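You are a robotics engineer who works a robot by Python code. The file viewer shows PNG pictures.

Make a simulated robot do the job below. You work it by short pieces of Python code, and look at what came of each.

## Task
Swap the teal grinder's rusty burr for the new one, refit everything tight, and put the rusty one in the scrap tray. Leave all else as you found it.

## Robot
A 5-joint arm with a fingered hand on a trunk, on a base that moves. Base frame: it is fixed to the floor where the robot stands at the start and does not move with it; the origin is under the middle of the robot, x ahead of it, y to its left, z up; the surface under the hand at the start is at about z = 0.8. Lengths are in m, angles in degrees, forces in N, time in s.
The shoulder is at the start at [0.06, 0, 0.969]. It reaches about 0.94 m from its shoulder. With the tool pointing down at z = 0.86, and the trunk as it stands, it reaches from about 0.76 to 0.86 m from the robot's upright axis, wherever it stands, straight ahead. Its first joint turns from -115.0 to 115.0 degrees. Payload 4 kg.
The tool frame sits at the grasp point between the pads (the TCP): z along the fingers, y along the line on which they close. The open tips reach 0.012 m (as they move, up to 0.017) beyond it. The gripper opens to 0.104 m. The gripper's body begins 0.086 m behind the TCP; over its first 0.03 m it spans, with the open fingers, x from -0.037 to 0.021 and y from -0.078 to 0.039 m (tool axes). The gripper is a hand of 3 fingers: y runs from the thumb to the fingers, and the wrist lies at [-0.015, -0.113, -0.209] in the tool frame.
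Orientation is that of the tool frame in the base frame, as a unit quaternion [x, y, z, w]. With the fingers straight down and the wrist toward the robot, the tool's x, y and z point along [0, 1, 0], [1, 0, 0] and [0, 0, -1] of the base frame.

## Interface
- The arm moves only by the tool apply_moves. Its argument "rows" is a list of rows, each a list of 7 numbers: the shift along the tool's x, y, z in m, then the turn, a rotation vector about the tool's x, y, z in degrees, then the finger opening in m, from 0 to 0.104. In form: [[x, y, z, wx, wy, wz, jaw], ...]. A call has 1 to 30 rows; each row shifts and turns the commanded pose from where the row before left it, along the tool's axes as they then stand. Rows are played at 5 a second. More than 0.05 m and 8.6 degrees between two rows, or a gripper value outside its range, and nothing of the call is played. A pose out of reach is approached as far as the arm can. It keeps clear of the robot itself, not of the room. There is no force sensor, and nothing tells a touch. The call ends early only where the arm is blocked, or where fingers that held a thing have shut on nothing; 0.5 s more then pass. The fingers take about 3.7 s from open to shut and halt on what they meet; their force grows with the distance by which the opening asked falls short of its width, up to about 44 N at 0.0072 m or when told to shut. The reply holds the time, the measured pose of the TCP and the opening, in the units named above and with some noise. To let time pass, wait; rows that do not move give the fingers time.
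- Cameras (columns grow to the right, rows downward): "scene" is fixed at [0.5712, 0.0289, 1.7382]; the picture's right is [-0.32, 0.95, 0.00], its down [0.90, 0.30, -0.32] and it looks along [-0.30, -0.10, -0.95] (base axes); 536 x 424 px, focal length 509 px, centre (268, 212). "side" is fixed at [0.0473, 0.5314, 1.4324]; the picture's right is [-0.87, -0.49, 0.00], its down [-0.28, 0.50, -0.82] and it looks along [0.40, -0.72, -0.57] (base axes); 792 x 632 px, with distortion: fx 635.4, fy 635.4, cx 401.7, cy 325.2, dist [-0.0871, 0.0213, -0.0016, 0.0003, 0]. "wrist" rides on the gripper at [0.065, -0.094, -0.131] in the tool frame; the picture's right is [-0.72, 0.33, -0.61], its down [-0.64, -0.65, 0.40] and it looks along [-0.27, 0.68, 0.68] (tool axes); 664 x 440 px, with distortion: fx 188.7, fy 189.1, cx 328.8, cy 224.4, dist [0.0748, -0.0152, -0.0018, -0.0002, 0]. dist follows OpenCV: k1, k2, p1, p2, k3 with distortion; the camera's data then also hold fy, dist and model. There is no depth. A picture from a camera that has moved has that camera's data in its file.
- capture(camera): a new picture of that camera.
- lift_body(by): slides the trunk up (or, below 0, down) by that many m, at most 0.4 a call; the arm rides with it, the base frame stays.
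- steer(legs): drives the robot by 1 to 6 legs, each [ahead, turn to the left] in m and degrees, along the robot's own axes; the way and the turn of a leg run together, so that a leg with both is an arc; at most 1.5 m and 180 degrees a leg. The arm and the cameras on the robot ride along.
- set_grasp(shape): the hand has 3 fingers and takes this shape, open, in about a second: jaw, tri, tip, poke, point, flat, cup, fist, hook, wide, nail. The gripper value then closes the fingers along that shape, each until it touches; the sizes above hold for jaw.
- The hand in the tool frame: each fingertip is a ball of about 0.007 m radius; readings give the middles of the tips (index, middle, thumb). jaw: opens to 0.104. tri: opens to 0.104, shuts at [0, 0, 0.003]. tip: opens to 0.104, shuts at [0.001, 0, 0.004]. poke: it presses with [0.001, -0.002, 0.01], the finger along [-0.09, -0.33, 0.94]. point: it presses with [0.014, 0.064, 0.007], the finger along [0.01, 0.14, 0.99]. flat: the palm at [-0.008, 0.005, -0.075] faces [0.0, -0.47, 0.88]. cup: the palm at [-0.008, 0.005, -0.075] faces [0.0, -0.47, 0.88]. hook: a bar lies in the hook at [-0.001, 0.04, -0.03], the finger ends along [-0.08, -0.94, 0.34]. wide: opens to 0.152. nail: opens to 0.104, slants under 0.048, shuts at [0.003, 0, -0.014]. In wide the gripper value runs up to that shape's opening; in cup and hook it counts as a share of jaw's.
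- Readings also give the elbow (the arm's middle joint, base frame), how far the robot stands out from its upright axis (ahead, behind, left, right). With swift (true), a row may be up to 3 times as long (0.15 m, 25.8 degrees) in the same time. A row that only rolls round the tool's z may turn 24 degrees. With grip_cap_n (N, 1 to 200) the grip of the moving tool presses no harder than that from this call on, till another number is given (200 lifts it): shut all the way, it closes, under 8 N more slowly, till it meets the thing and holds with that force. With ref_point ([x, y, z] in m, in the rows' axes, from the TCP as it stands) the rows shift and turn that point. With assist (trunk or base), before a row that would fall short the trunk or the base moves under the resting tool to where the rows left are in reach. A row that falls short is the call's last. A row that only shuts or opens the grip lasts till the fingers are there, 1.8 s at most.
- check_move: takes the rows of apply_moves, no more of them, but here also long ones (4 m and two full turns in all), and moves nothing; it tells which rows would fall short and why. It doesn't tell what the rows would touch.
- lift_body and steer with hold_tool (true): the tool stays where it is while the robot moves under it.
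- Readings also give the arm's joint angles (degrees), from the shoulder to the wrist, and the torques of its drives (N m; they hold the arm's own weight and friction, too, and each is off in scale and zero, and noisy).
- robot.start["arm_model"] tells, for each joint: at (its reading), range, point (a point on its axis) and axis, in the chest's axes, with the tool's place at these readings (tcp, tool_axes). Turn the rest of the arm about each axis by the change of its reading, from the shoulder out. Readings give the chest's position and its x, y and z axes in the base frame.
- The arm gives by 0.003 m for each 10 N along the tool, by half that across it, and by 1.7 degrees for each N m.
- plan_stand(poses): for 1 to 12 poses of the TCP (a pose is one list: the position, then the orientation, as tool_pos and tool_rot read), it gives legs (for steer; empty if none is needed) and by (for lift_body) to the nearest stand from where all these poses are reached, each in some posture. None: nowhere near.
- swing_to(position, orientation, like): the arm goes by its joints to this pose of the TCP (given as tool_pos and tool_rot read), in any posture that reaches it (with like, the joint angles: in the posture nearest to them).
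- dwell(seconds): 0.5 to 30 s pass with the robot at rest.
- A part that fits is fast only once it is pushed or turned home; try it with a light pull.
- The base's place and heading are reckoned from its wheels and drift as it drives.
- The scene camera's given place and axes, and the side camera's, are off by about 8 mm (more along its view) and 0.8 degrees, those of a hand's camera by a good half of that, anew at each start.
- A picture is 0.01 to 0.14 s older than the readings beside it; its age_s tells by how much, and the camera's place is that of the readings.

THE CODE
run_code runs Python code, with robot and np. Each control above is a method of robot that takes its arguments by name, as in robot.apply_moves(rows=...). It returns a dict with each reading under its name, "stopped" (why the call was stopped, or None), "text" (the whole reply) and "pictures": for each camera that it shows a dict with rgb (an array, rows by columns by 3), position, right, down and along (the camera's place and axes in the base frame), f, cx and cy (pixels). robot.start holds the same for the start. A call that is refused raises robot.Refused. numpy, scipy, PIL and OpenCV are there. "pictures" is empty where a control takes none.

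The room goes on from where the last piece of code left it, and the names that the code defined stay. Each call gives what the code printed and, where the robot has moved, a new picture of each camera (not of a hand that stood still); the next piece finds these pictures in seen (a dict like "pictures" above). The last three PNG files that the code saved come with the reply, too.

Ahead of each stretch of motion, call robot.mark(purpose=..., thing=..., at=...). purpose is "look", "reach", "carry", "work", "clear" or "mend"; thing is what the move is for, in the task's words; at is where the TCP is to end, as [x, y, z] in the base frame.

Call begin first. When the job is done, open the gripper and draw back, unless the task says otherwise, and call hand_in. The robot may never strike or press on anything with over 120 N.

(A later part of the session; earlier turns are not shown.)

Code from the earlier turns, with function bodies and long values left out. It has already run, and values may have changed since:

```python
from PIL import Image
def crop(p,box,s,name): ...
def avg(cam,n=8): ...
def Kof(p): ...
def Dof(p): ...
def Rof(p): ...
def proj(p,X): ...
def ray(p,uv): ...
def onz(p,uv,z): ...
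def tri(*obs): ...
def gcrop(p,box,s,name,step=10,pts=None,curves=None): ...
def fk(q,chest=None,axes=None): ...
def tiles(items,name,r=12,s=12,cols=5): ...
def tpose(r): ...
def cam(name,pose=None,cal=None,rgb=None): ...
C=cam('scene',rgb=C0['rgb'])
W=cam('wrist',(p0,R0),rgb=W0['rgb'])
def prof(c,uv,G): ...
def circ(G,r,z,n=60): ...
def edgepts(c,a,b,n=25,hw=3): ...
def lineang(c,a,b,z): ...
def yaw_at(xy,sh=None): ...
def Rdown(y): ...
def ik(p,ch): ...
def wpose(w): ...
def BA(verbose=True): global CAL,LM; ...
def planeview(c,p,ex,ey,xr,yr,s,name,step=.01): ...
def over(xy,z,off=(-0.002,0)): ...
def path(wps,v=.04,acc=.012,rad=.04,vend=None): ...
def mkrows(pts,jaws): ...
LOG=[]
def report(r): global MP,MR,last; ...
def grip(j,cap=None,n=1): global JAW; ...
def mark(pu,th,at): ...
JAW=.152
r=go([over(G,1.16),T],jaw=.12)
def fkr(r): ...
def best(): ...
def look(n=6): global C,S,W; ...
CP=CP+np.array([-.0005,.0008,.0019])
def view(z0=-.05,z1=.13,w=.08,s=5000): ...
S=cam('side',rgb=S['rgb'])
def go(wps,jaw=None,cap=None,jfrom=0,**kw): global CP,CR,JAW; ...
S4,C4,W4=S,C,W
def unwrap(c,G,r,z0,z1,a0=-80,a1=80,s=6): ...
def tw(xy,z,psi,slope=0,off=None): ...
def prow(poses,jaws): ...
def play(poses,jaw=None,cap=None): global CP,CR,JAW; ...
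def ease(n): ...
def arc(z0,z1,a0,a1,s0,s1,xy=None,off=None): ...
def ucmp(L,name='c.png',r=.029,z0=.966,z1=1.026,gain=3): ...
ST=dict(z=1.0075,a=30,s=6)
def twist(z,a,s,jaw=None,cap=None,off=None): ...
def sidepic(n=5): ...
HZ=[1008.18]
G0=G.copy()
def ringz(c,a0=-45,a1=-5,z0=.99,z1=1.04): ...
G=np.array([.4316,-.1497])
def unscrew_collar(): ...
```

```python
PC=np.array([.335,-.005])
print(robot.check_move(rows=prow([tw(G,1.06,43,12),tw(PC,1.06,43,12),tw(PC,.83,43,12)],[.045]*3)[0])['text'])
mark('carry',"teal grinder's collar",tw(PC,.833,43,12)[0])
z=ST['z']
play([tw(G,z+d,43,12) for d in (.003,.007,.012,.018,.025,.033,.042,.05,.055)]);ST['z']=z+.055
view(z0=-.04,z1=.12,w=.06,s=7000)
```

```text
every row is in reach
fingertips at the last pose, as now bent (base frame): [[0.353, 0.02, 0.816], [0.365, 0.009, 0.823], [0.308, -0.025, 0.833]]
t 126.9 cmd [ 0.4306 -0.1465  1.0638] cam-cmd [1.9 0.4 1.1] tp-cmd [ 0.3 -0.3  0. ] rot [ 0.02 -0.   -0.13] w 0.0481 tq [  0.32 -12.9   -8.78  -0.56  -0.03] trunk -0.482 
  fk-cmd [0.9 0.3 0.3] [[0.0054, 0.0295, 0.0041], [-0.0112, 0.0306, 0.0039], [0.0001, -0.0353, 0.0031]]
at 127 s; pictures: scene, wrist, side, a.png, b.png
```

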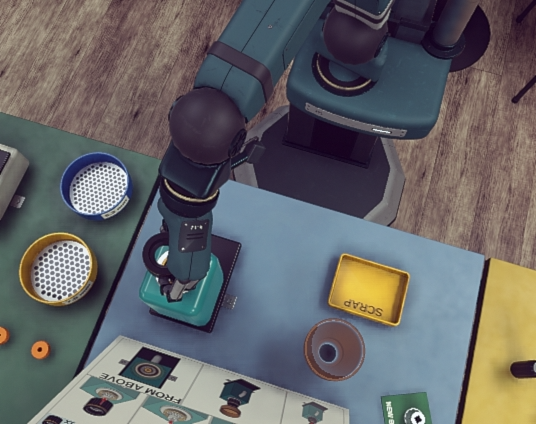

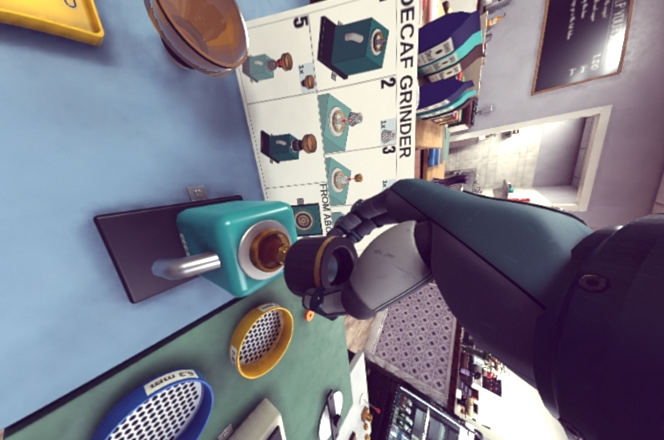

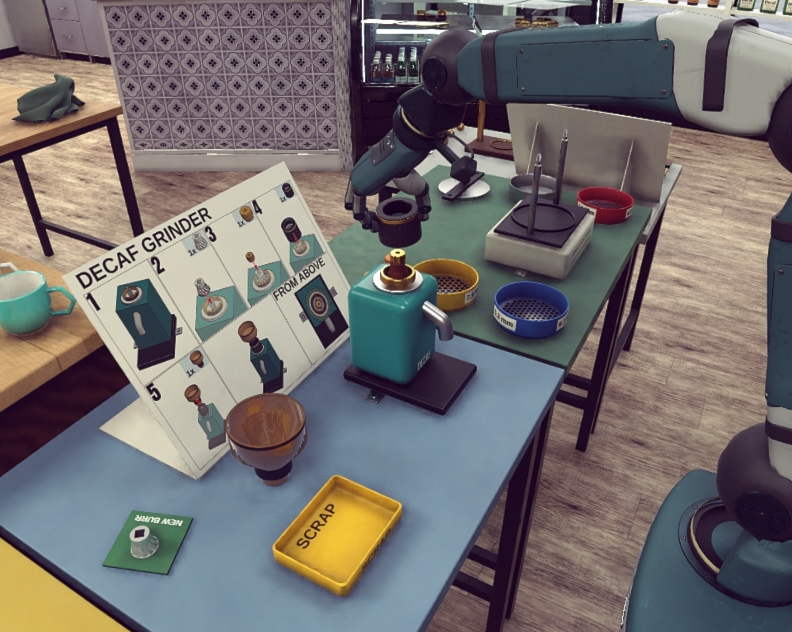

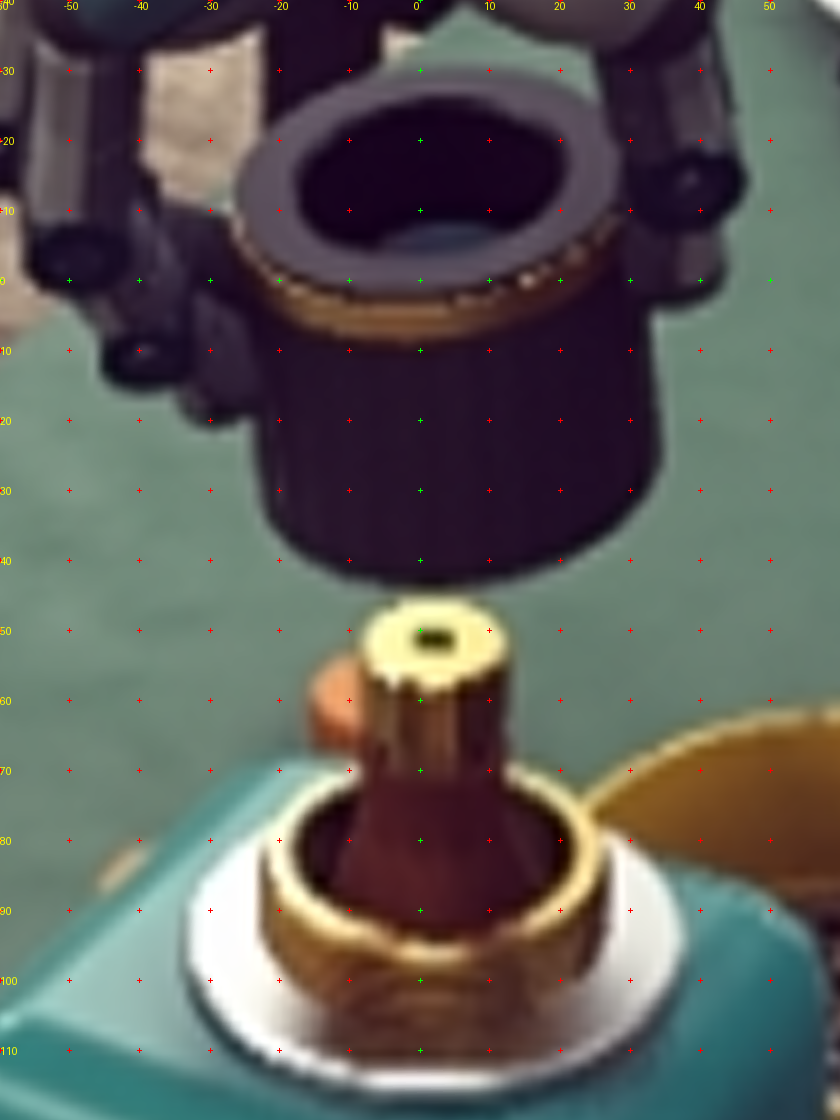

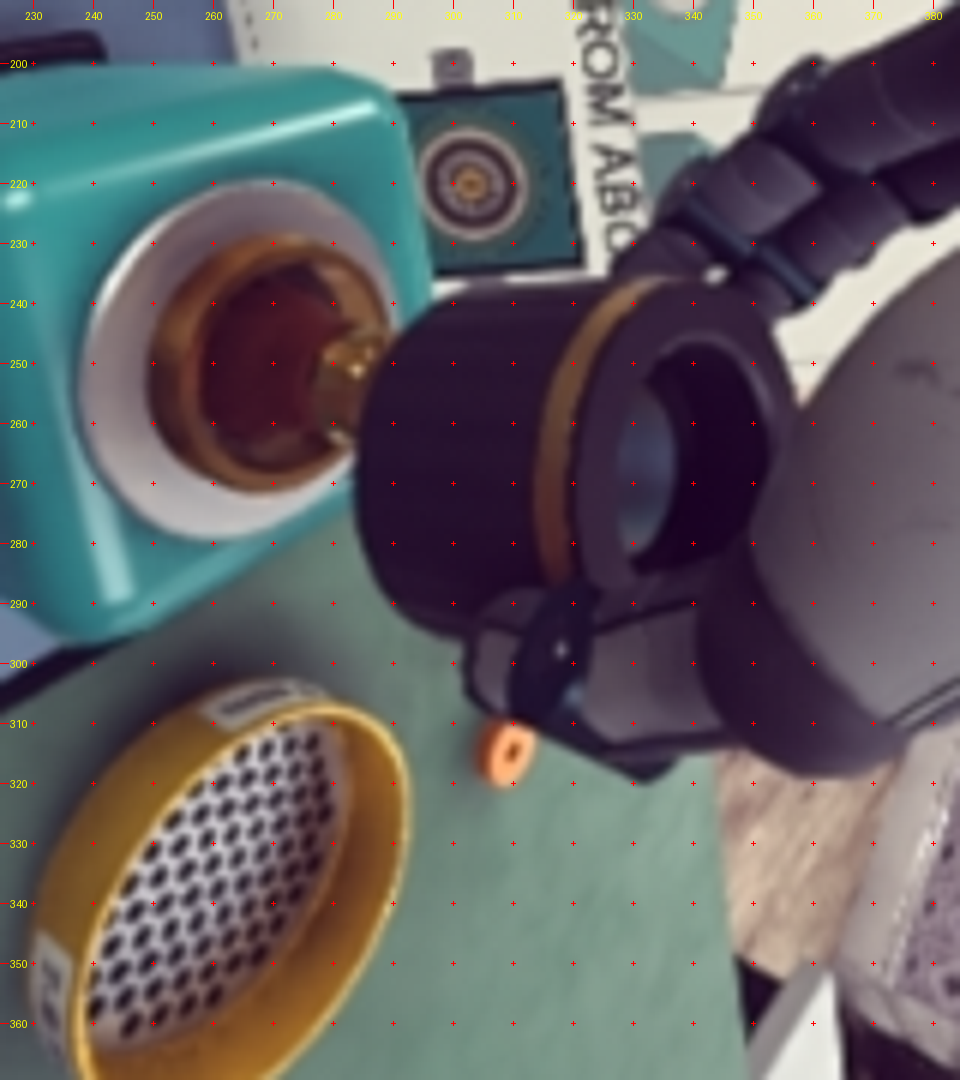

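```python
def cpath(start,wps,**kw):
    global CP
    old=CP;CP=np.array(start,float)
    try: return path(wps,**kw)
    finally: CP=old
def cgo(start,wps,a,s,jaw=None,jfrom=0,f0=0.,f1=1.,cap=None,off=None,**kw):
    pts=cpath(start,wps,**kw);n=len(pts);t=np.clip((np.arange(1,n+1)/n-f0)/(f1-f0),0,1)
    ps=[tw(q[:2],q[2],ST['a']+(a-ST['a'])*u,ST['s']+(s-ST['s'])*u,off) for q,u in zip(pts,t)]
    j=JAW if jaw is None else jaw
    r=play(ps,[JAW if i<jfrom else j for i in range(n)],cap);ST.update(z=pts[-1][2],a=a,s=s);return r
mark('carry',"teal grinder's collar",tw(PC,.8335,38,6)[0])
cgo([*G,ST['z']],[[*PC,ST['z']],[*PC,.8335]],38,6,rad=.07,vend=.004,f1=.7)
view(z0=-.05,z1=.08,w=.06,s=7000)
```

```text
t 130.3 cmd [ 0.3333 -0.0021  0.8322] cam-cmd [2.1 0.9 1.1] tp-cmd [ 1.5 -0.5 -0.1] rot [ 0.03  0.04 -0.22] w 0.0475 tq [-0.58 -8.66 -4.51 -0.31  0.07] trunk -0.482 
  fk-cmd [2.  0.7 1. ] [[0.0064, 0.0304, 0.0039], [-0.0112, 0.0306, 0.0039], [0.0001, -0.0353, 0.0031]]
at 130 s; pictures: scene, wrist, side, a.png, b.png
```

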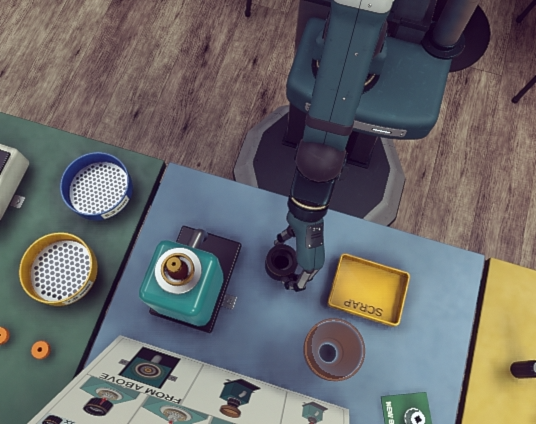

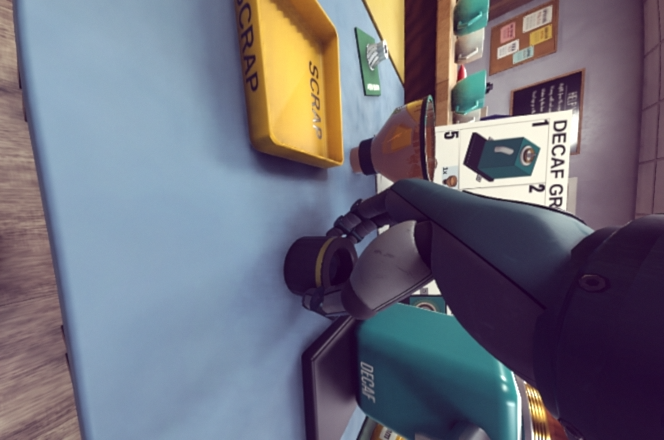

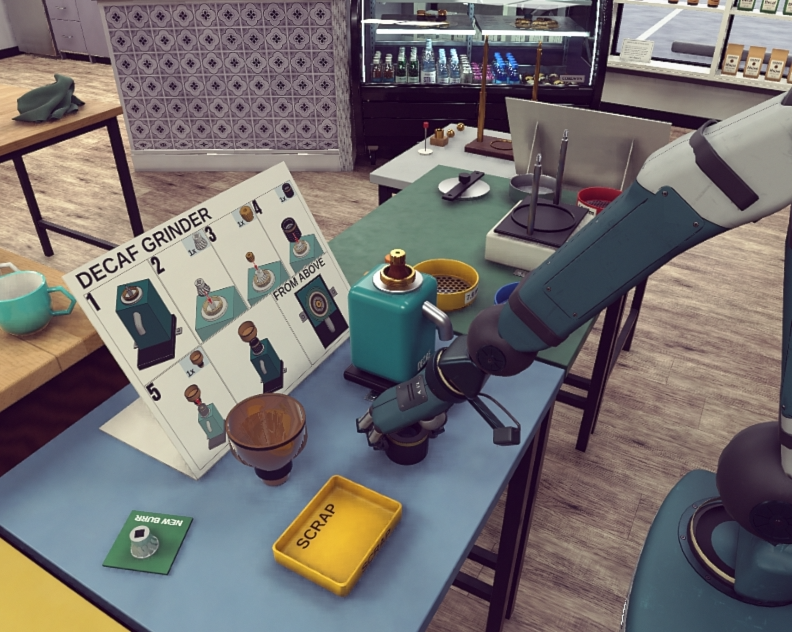

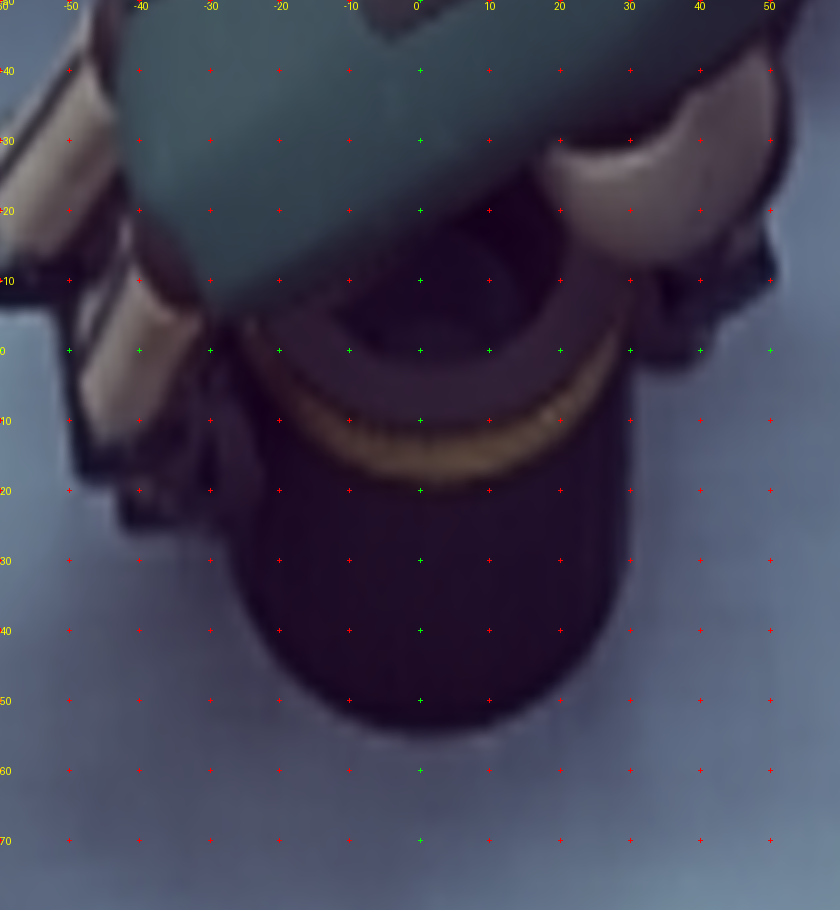

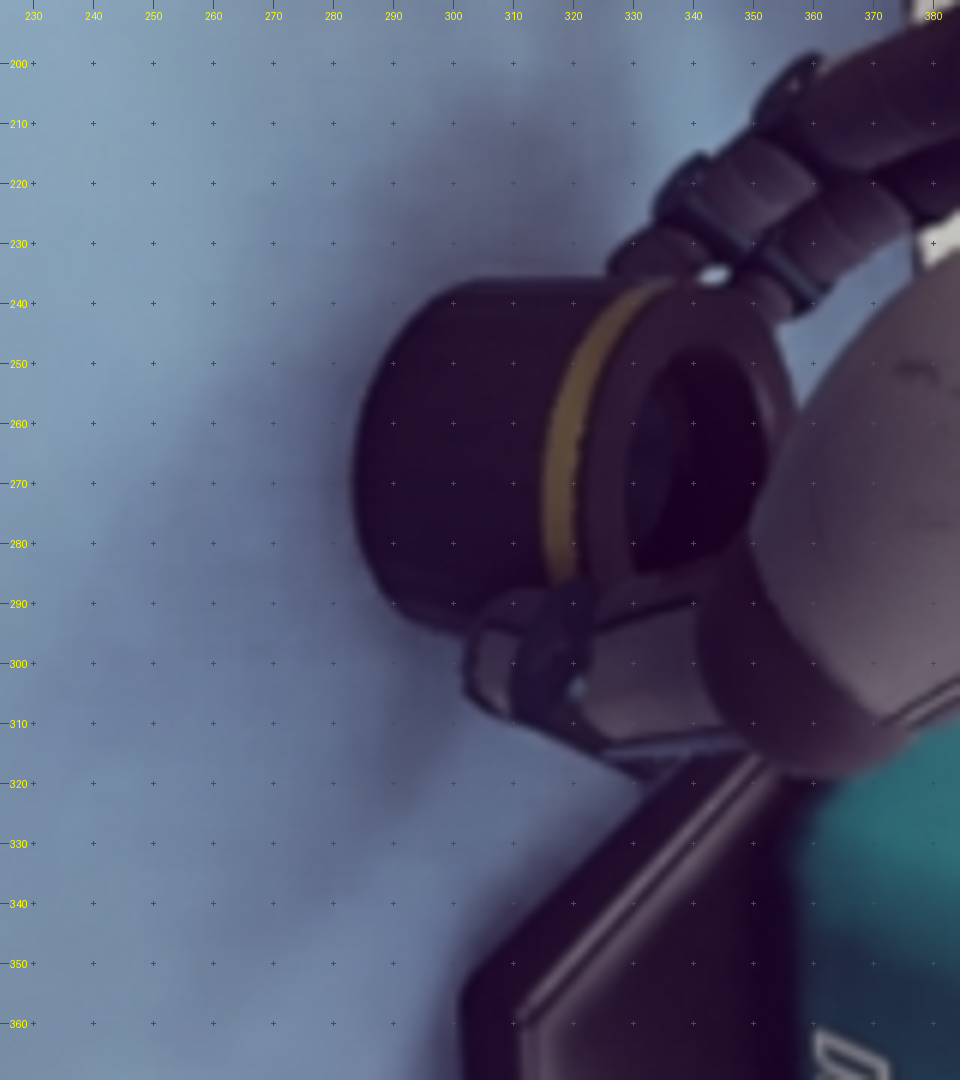

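```python
ct,e=tri((C,(281,262)),(W,(340.6,266)));print(ct,e)
gcrop(W,(265,215,375,325),8,'b.png',curves=[proj(W,circ(ct,.028,.8465)),proj(W,circ(ct,.029,.8005))])
gcrop(C,(255,235,315,295),12,'a.png',curves=[proj(C,circ(ct,.028,.8465))])
def drift(n=12):
    E=np.array([((mp-cp)+(np.array(r['tool_pos'])-cp)+(fkr(r)[0]-cp))/3 for cp,mp,mr,r in LOG]);return np.round(E[-n:]*1000,1)
print(drift(60)[::2].T)
```

```text
[ 0.3425 -0.0077  0.8406] [array([0.4, 0.3]), array([-0.,  1.])]
[[-0.2 -0.1  0.2  0.5  0.1 -0.7 -0.6  0.8  0.4  0.4  0.2  0.4 -0.6 -0.8
   0.   0.4  0.7 -0.1  0.1 -0.4  1.1  0.2  0.5  0.8  0.2  0.8  1.1  0.5
   1. ]
 [ 1.1 -0.1 -0.3  0.2  0.1 -0.4 -4.5  0.  -0.3  2.1 -0.2 -0.7  0.7  0.5
   0.8  0.2  1.1  0.4  1.2 -0.3  0.9 -0.9  0.4 -0.9  0.6 -1.2  0.3 -1.6
   0.1]
 [ 2.5 -0.7 -0.4  0.5  0.2 -0.1 -2.5  1.2 -0.3  1.   0.3 -0.8 -0.9 -0.4
  -0.6 -0.2 -0.6  0.6 -0.4 -0.3 -0.3 -0.8 -0.5 -1.  -0.   0.4  0.2 -0.1
   0.5]]
at 130 s; pictures: b.png, a.png
```

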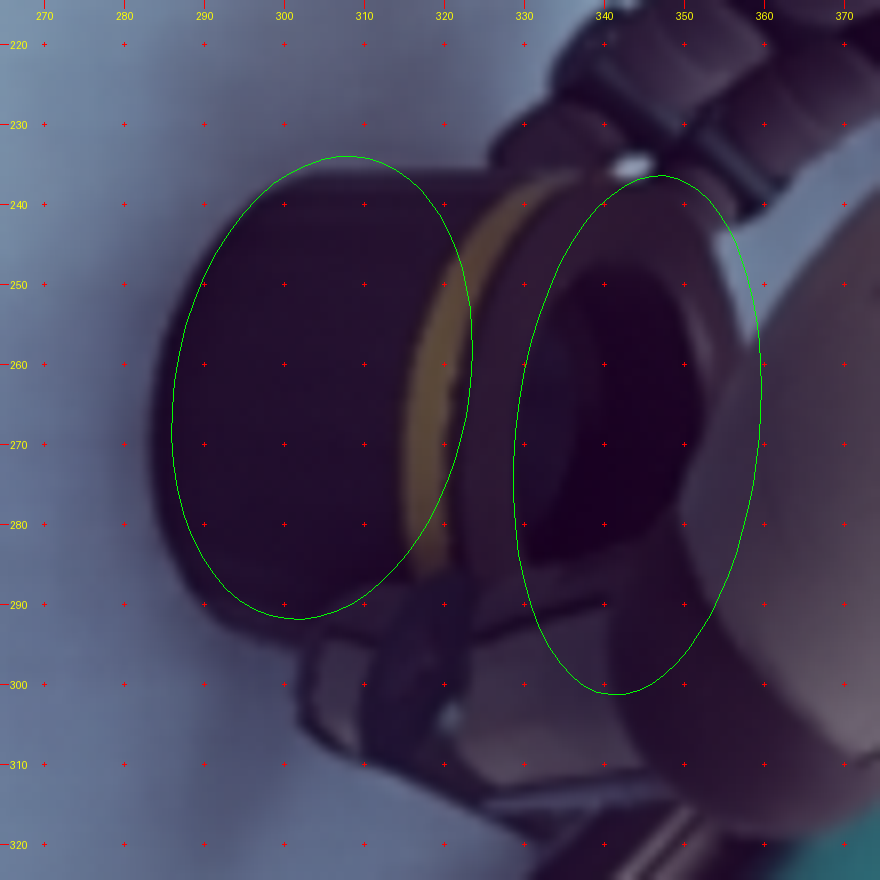

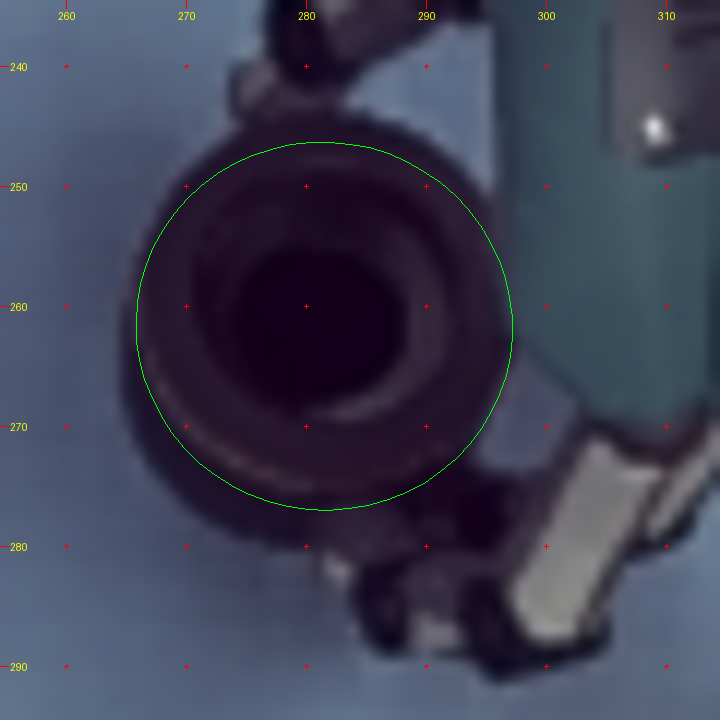

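```python
mark('clear',"teal grinder's collar",tw(PC,.9,38,6)[0])
grip(.072)
CP=CP+[.0009,0,0]
mark('reach',"teal grinder's burr nut",tw(G,1.04,-20,4)[0])
cgo([*PC,ST['z']],[[*PC,1.06],[*G,1.06],[*G,1.04]],-20,4,rad=.07,f0=.22)
r=robot.set_grasp(shape='tip');JAW=.104;report(r);print(r['fingertips'])
view(z0=-.05,z1=.08,w=.06,s=7000)
```

```text
t 131.3 cmd [ 0.3333 -0.0021  0.8322] cam-cmd [1.7 0.9 1. ] tp-cmd [ 1.1 -0.5 -0.1] rot [ 0.04  0.03 -0.24] w 0.0726 tq [ 0.18 -9.31 -5.29 -0.45  0.01] trunk -0.482 
[[0.0063, 0.0431, 0.0043], [-0.0113, 0.0432, 0.0036], [0.0002, -0.0435, 0.0028]]
Traceback (most recent call last):
  File "code36", line 6, in <module>
    cgo([*PC,ST['z']],[[*PC,1.06],[*G,1.06],[*G,1.04]],-20,4,rad=.07,f0=.22)
    ~~~^^^^^^^^^^^^^^^^^^^^^^^^^^^^^^^^^^^^^^^^^^^^^^^^^^^^^^^^^^^^^^^^^^^^^
  File "code34", line 11, in cgo
    r=play(ps,[JAW if i<jfrom else j for i in range(n)],cap);ST.update(z=pts[-1][2],a=a,s=s);return r
  File "code25", line 31, in play
    r=robot.apply_moves(rows=rows,**({'grip_cap_n':cap} if cap else {}));CP,CR,JAW=p,R,js[-1];report(r);print('  fk-cmd',np.round((fkr(r)[0]-CP)*1000,1),r['fingertips']);return r
Refused: row 8 steps farther than a row can; nothing moved
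at 131 s; pictures: scene, wrist, side
```

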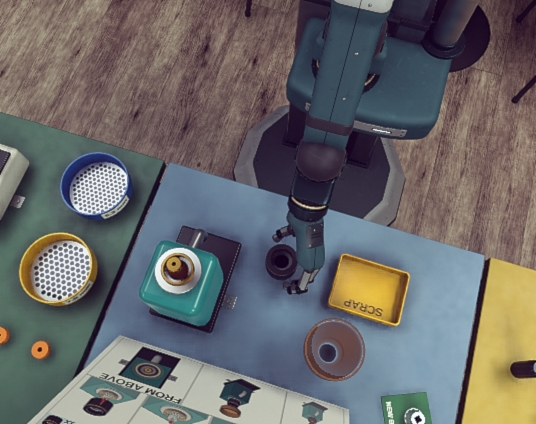

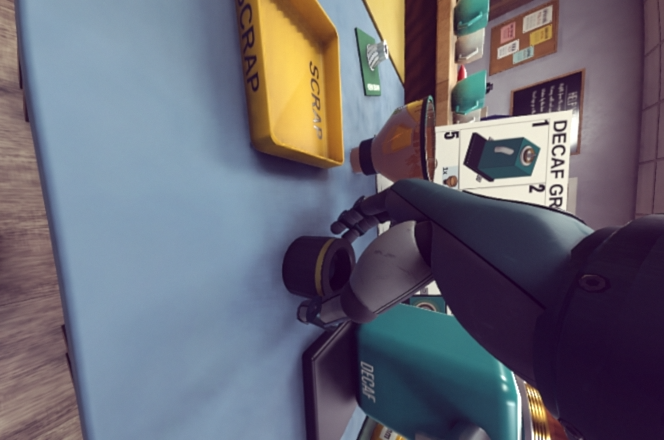

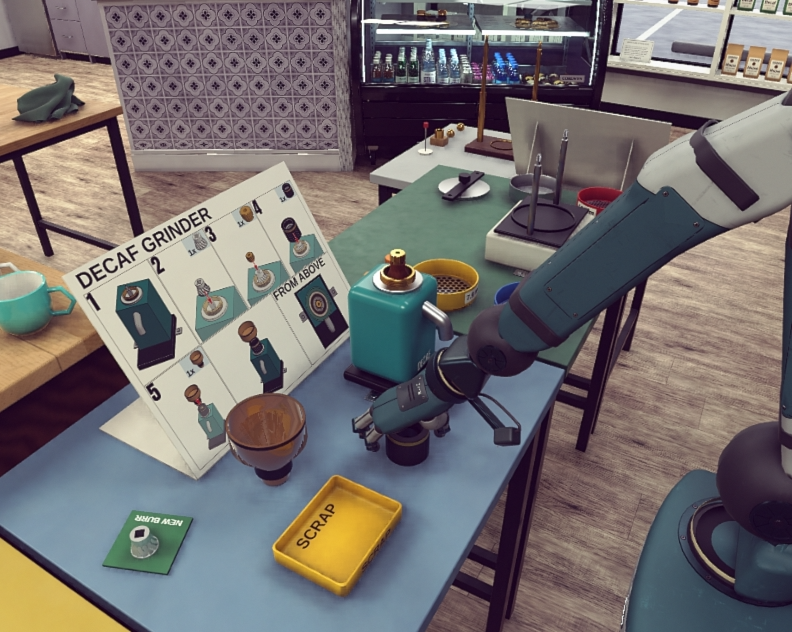

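```python
def cgo(start,wps,a,s,jaw=None,jfrom=0,f0=0.,f1=1.,cap=None,off=None,v=.04,**kw):
    while True:
        pts=cpath(start,wps,v=v,**kw);n=len(pts);t=np.clip((np.arange(1,n+1)/n-f0)/(f1-f0),0,1)
        ps=[tw(q[:2],q[2],ST['a']+(a-ST['a'])*u,ST['s']+(s-ST['s'])*u,off) for q,u in zip(pts,t)]
        rows=np.array(prow(ps,[0]*n)[0]);assert n<=30
        if np.linalg.norm(rows[:,3:6],axis=1).max()<8.4: break
        v*=.93
    j=JAW if jaw is None else jaw
    r=play(ps,[JAW if i<jfrom else j for i in range(n)],cap);ST.update(z=pts[-1][2],a=a,s=s);return r
mark('clear',"teal grinder's collar",tw(PC,.89,38,6)[0])
cgo([*PC,ST['z']],[[*PC,.89]],38,6)
mark('reach',"teal grinder's burr nut",tw(G,1.032,-30,5)[0])
r=robot.set_grasp(shape='tip');JAW=.104;report(r);print(r['fingertips'])
OFF=np.array([.001,0,.0035])
cgo([*PC,ST['z']],[[*PC,1.06],[*G,1.06],[*G,1.032]],-30,5,jaw=.034,rad=.07)
view(z0=-.05,z1=.08,w=.06,s=7000)
```

```text
t 132.8 cmd [ 0.3333 -0.0021  0.8887] cam-cmd [0.4 1.3 0.3] tp-cmd [-0.1  0.2  0.4] rot [-0.03  0.1  -0.29] w 0.0746 tq [-0.35 -7.98 -5.96 -0.39  0.06] trunk -0.482 
  fk-cmd [-0.   0.6 -0.4] [[0.0063, 0.0431, 0.0043], [-0.0113, 0.0432, 0.0036], [0.0002, -0.0435, 0.0028]]
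t 133.7 cmd [ 0.3333 -0.0021  0.8887] cam-cmd [0.3 1.3 0.2] tp-cmd [-0.1  0.2  0.4] rot [-0.05  0.1  -0.27] w 0.0978 tq [ 0.05 -7.57 -6.21 -0.45  0.02] trunk -0.482 
[[0.0001, 0.0583, 0.0021], [-0.0098, -0.0028, -0.0446], [-0.0001, -0.0601, 0.001]]
t 137.0 cmd [ 0.4301 -0.1513  1.0314] cam-cmd [ 0.5 -1.1  0.6] tp-cmd [ 0.4 -0.4  0.8] rot [-0.29  0.13  0.02] w 0.0341 tq [  0.6  -11.85  -7.37  -0.54  -0.02] trunk -0.482 
  fk-cmd [ 1.8 -0.  -0.8] [[0.0001, 0.0235, 0.0039], [-0.0092, -0.0044, -0.0473], [0.0002, -0.0249, 0.0027]]
at 137 s; pictures: scene, wrist, side, a.png, b.png
```

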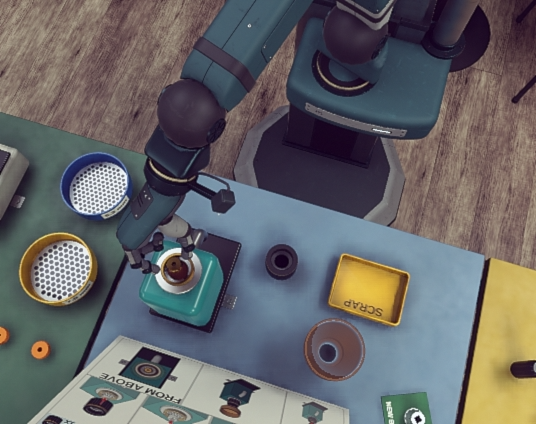

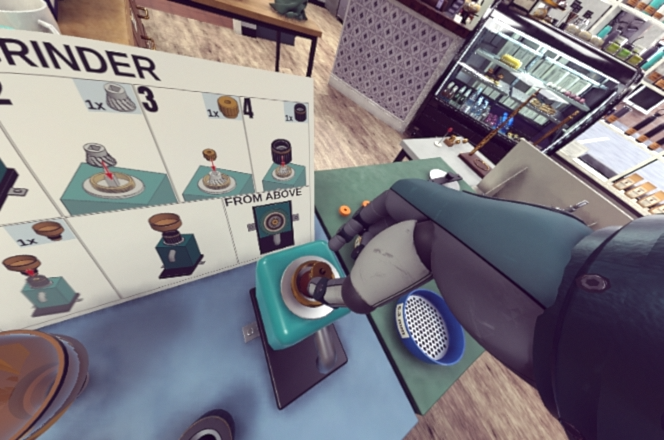

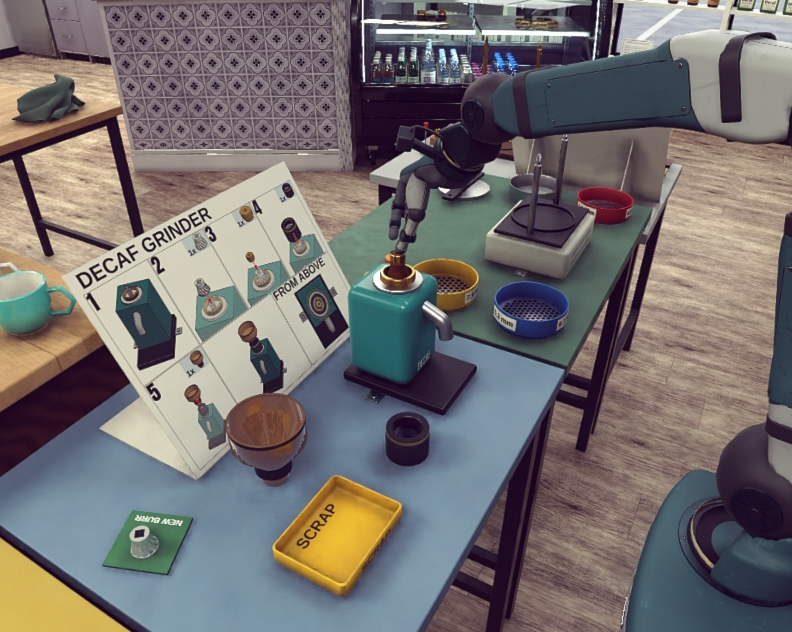

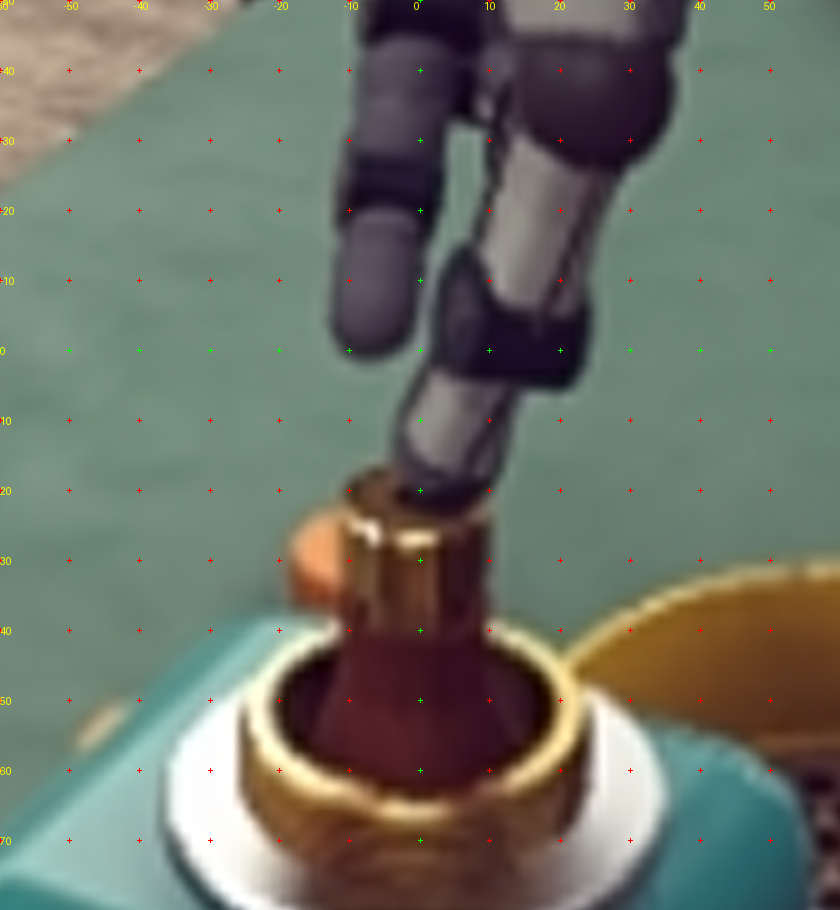

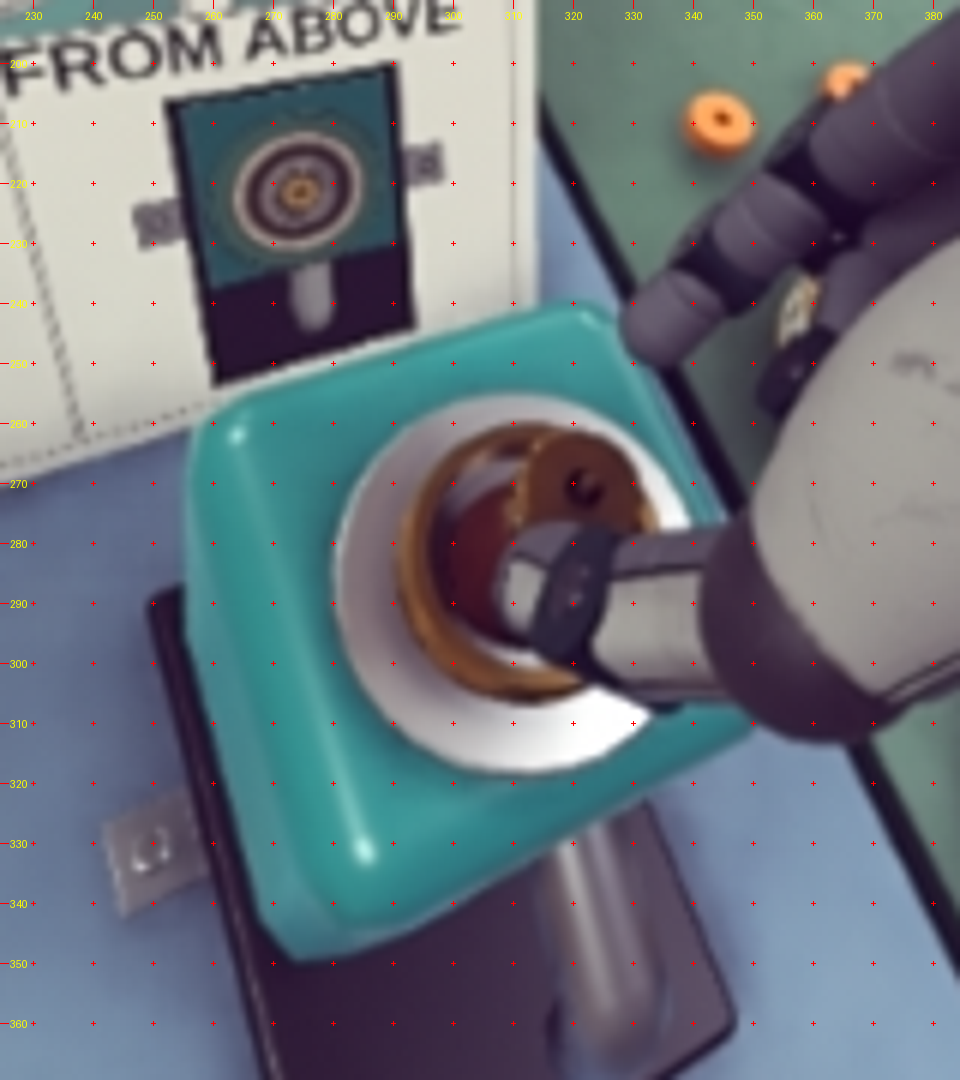

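```python
def darkc(c,uv,r=3):
    u,v=int(round(uv[0])),int(round(uv[1]));g=c['rgb'][v-r:v+r+1,u-r:u+r+1].astype(float).sum(2);w=np.clip(np.percentile(g,60)-g,0,None)
    Y,X=np.mgrid[v-r:v+r+1,u-r:u+r+1];return (X*w).sum()/w.sum(),(Y*w).sum()/w.sum()
print(proj(S,LM['nut']),darkc(S4,proj(S,LM['nut'])[0],3),proj(W,LM['nut']),proj(W,LM['or1']),proj(W,LM['shTR']))
p5,R5=best();f5=p5+np.array(last['fingertips'])@R5.T
tiles([('nut',W,proj(W,LM['nut'])[0]),('shTR',W,proj(W,LM['shTR'])[0]),('idx',W,proj(W,f5[0])[0]),('th',W,proj(W,f5[2])[0]),('nut',S4,proj(S,LM['nut'])[0]),('idx',S,proj(S,f5[0])[0]),('th',S,proj(S,f5[2])[0]),('idx',C,proj(C,f5[0])[0]),('th',C,proj(C,f5[2])[0]),('nut',C,proj(C,LM['nut'])[0])],'a.png')
```

```text
[[397.1845 251.9708]] (np.float64(397.1989555910405), np.float64(251.81498424755083)) [[321.6192 269.9859]] [[344.8449 209.0407]] [[312.1888  76.6604]]
at 137 s; pictures: a.png
```

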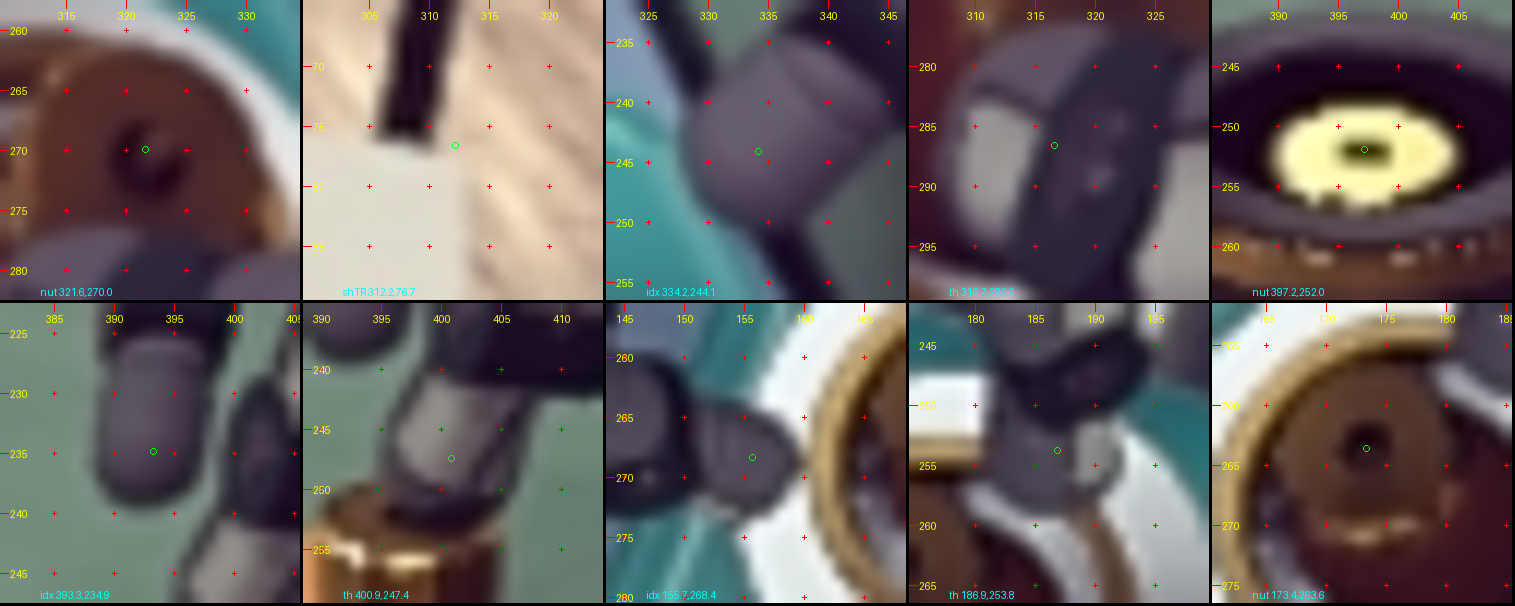

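```python
G=np.array([.4315,-.1501]);OFF=np.array([0,-.0005,.0033]);CP=CP+[.0004,0,0]
mark('reach',"teal grinder's burr nut",tw(G,1.009,-40,8)[0])
cgo([*G,ST['z']],[[*G,1.009]],-40,8)
mark('work',"teal grinder's burr nut",tw(G,1.009,40,8)[0])
grip(.012,cap=20)
def zoom():
    look();p,R=best()
    a=planeview(S,[*G,1.0113],-np.cross([0,0,1],np.r_[G-S['position'][:2],0])/np.linalg.norm(G-S['position'][:2]),np.array([0,0,-1.]),(-.035,.035),(-.035,.045),8000,None)
    b=gcrop(W,(295,225,365,305),8,'/tmp/t.jpg');c=gcrop(C,(153,240,193,290),10,'/tmp/t.jpg')
    out=Image.new('RGB',(1530,640));out.paste(a,(0,0));out.paste(b,(565,0));out.paste(c,(1130,0));return out
zoom().save('a.png')
twist(1.009,0,8);zoom().save('b.png')
```

```text
t 138.0 cmd [ 0.4306 -0.1517  1.0085] cam-cmd [ 1.2 -0.6  0.2] tp-cmd [-0.  -0.8 -0.5] rot [-0.17  0.11 -0.3 ] w 0.0341 tq [  0.42 -11.71  -7.55  -0.47  -0.03] trunk -0.482 
  fk-cmd [ 0.9 -0.7 -1. ] [[0.0001, 0.0235, 0.0039], [-0.0092, -0.0044, -0.0473], [0.0002, -0.0249, 0.0027]]
t 139.5 cmd [ 0.4306 -0.1517  1.0085] cam-cmd [-1.2 -0.5  0. ] tp-cmd [-1.   0.6 -0.3] rot [-0.18 -0.18 -0.29] w 0.0167 tq [  0.71 -10.6   -7.77  -0.62   0.05] trunk -0.482 
[[0.0071, 0.0122, 0.0043], [-0.0092, -0.0038, -0.0528], [-0.0037, -0.0148, 0.002]]
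t 141.7 cmd [ 0.4324 -0.1504  1.0089] cam-cmd [ 0.6 -4.4  2.6] tp-cmd [ 1.  -2.4  0.8] rot [-0.32 -0.21  0.  ] w 0.0168 tq [ -3.5  -12.27  -6.39   0.08   0.11] trunk -0.482 
  fk-cmd [ 0.7 -1.7  0.9] [[0.0041, 0.012, 0.0029], [-0.0093, -0.0031, -0.0582], [0.0042, -0.0172, 0.0035]]
at 142 s; pictures: scene, wrist, side, a.png, b.png
```

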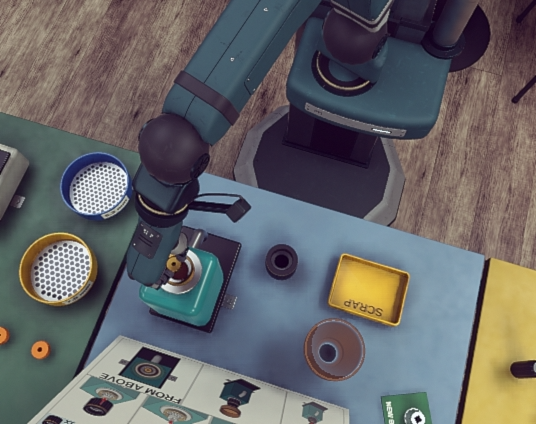

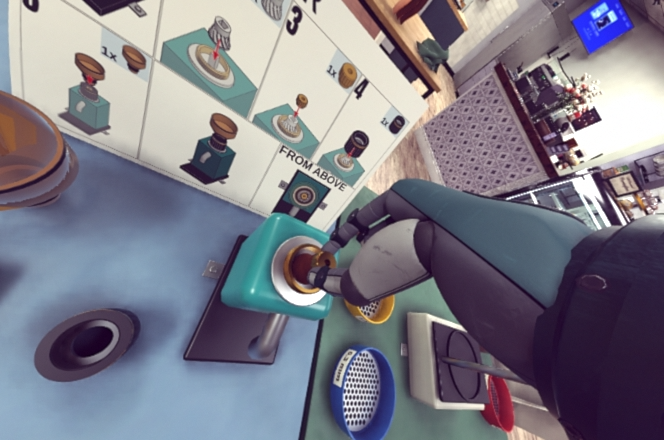

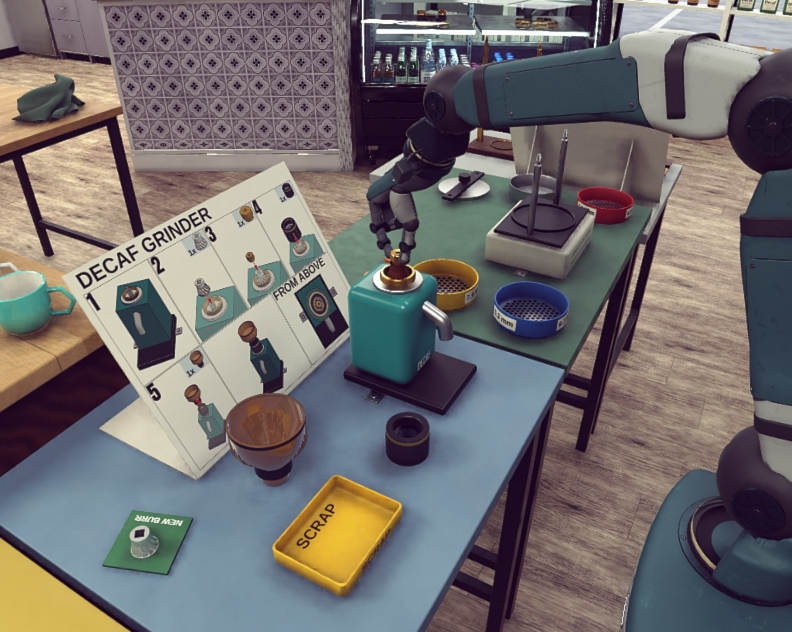

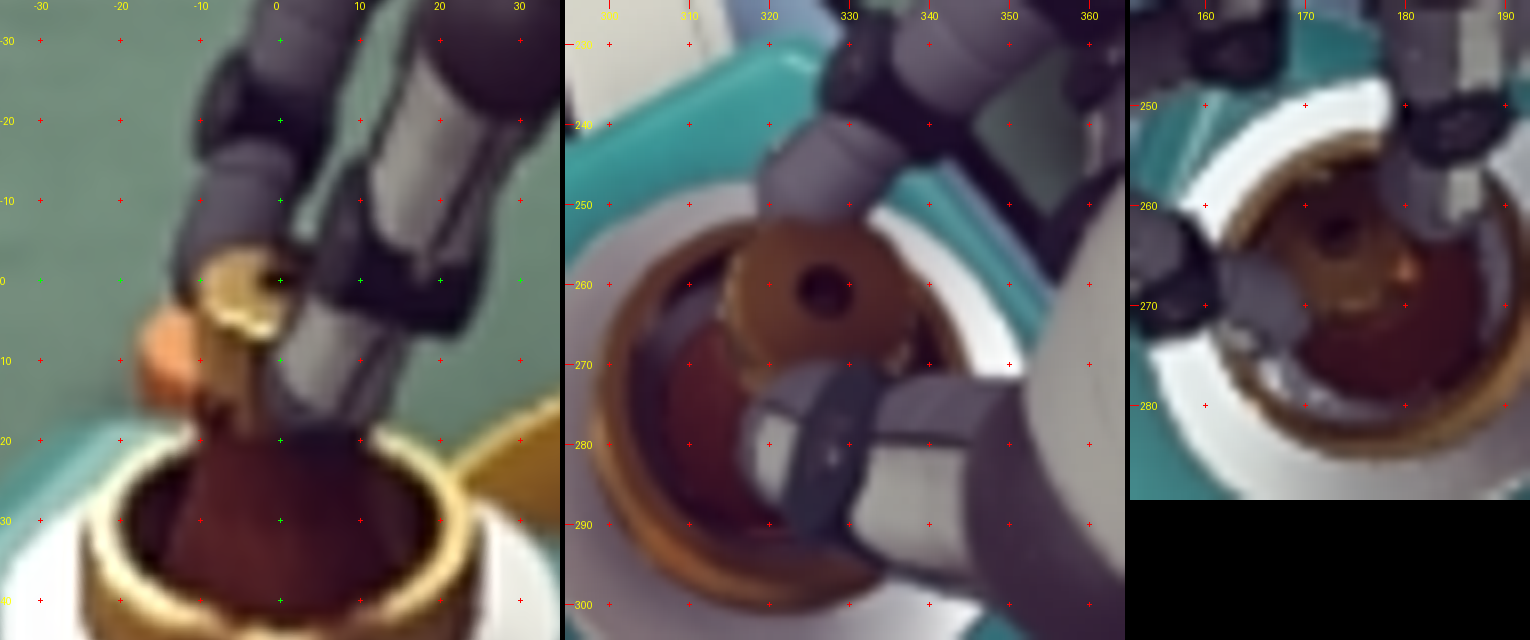

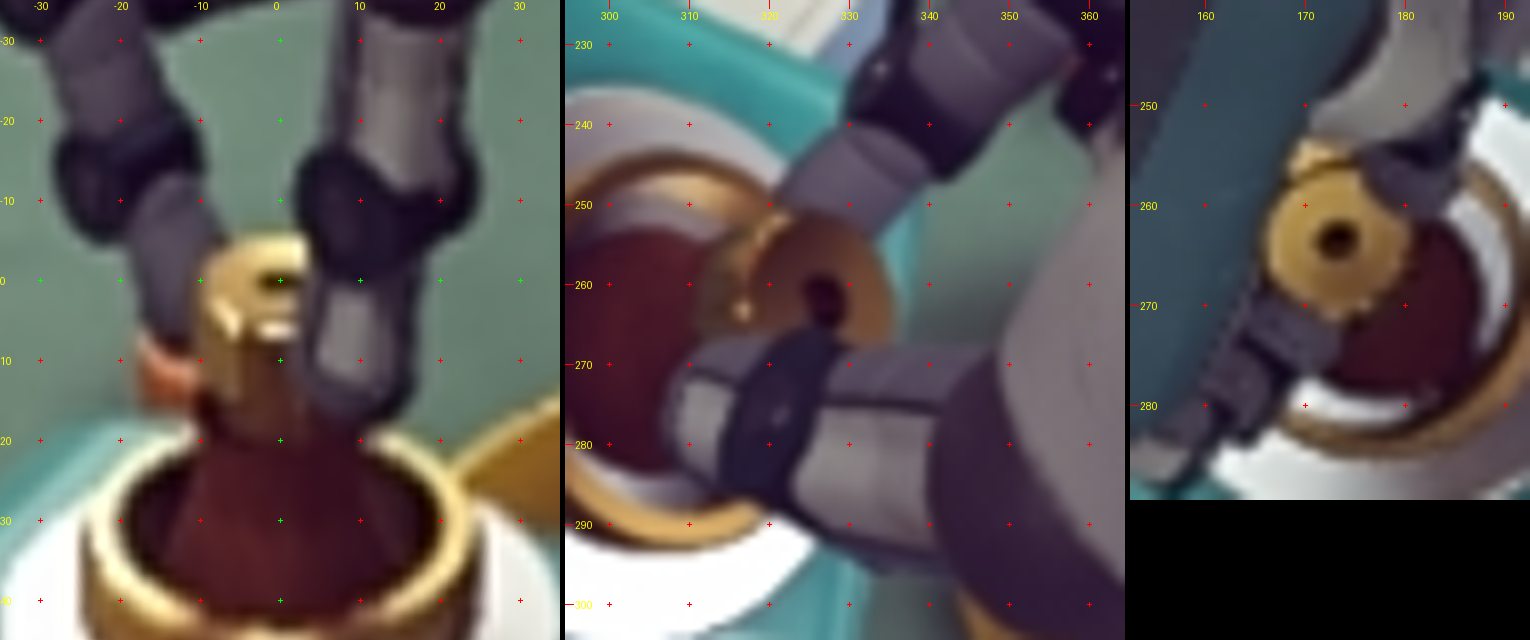

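```python
Cm=C
twist(1.0095,40,8);zoom().save('a.png')
def nutz(c):
    uv=proj(S,LM['nut'])[0]
    for i in range(3): uv=darkc(c,uv,3)
    return np.round(uv,2)
print(nutz(S4),nutz(S))
def strip(L,box,s,name):
    ims=[gcrop(c,box,s,'/tmp/t.jpg',step=0) for c in L];out=Image.new('RGB',(sum(i.width+3 for i in ims),ims[0].height))
    for k,i in enumerate(ims): out.paste(i,(k*(i.width+3),0))
    out.save(name)
strip([C4,Cm,C],(161,251,186,276),20,'b.png');strip([S4,S],(380,240,415,272),20,'c.png')
```

```text
t 143.9 cmd [ 0.4318 -0.1484  1.009 ] cam-cmd [1.1 0.3 1.4] tp-cmd [2.4 0.3 1.7] rot [-0.34 -0.19  0.05] w 0.0168 tq [ -0.4  -10.5   -3.99   0.98   0.07] trunk -0.482 
  fk-cmd [1.7 0.  2.2] [[0.0043, 0.0124, 0.0041], [-0.0093, -0.0031, -0.0582], [0.0056, -0.0165, 0.003]]
[397.2  251.81] [397.16 251.99]
at 144 s; pictures: scene, wrist, side, a.png, b.png, c.png
```

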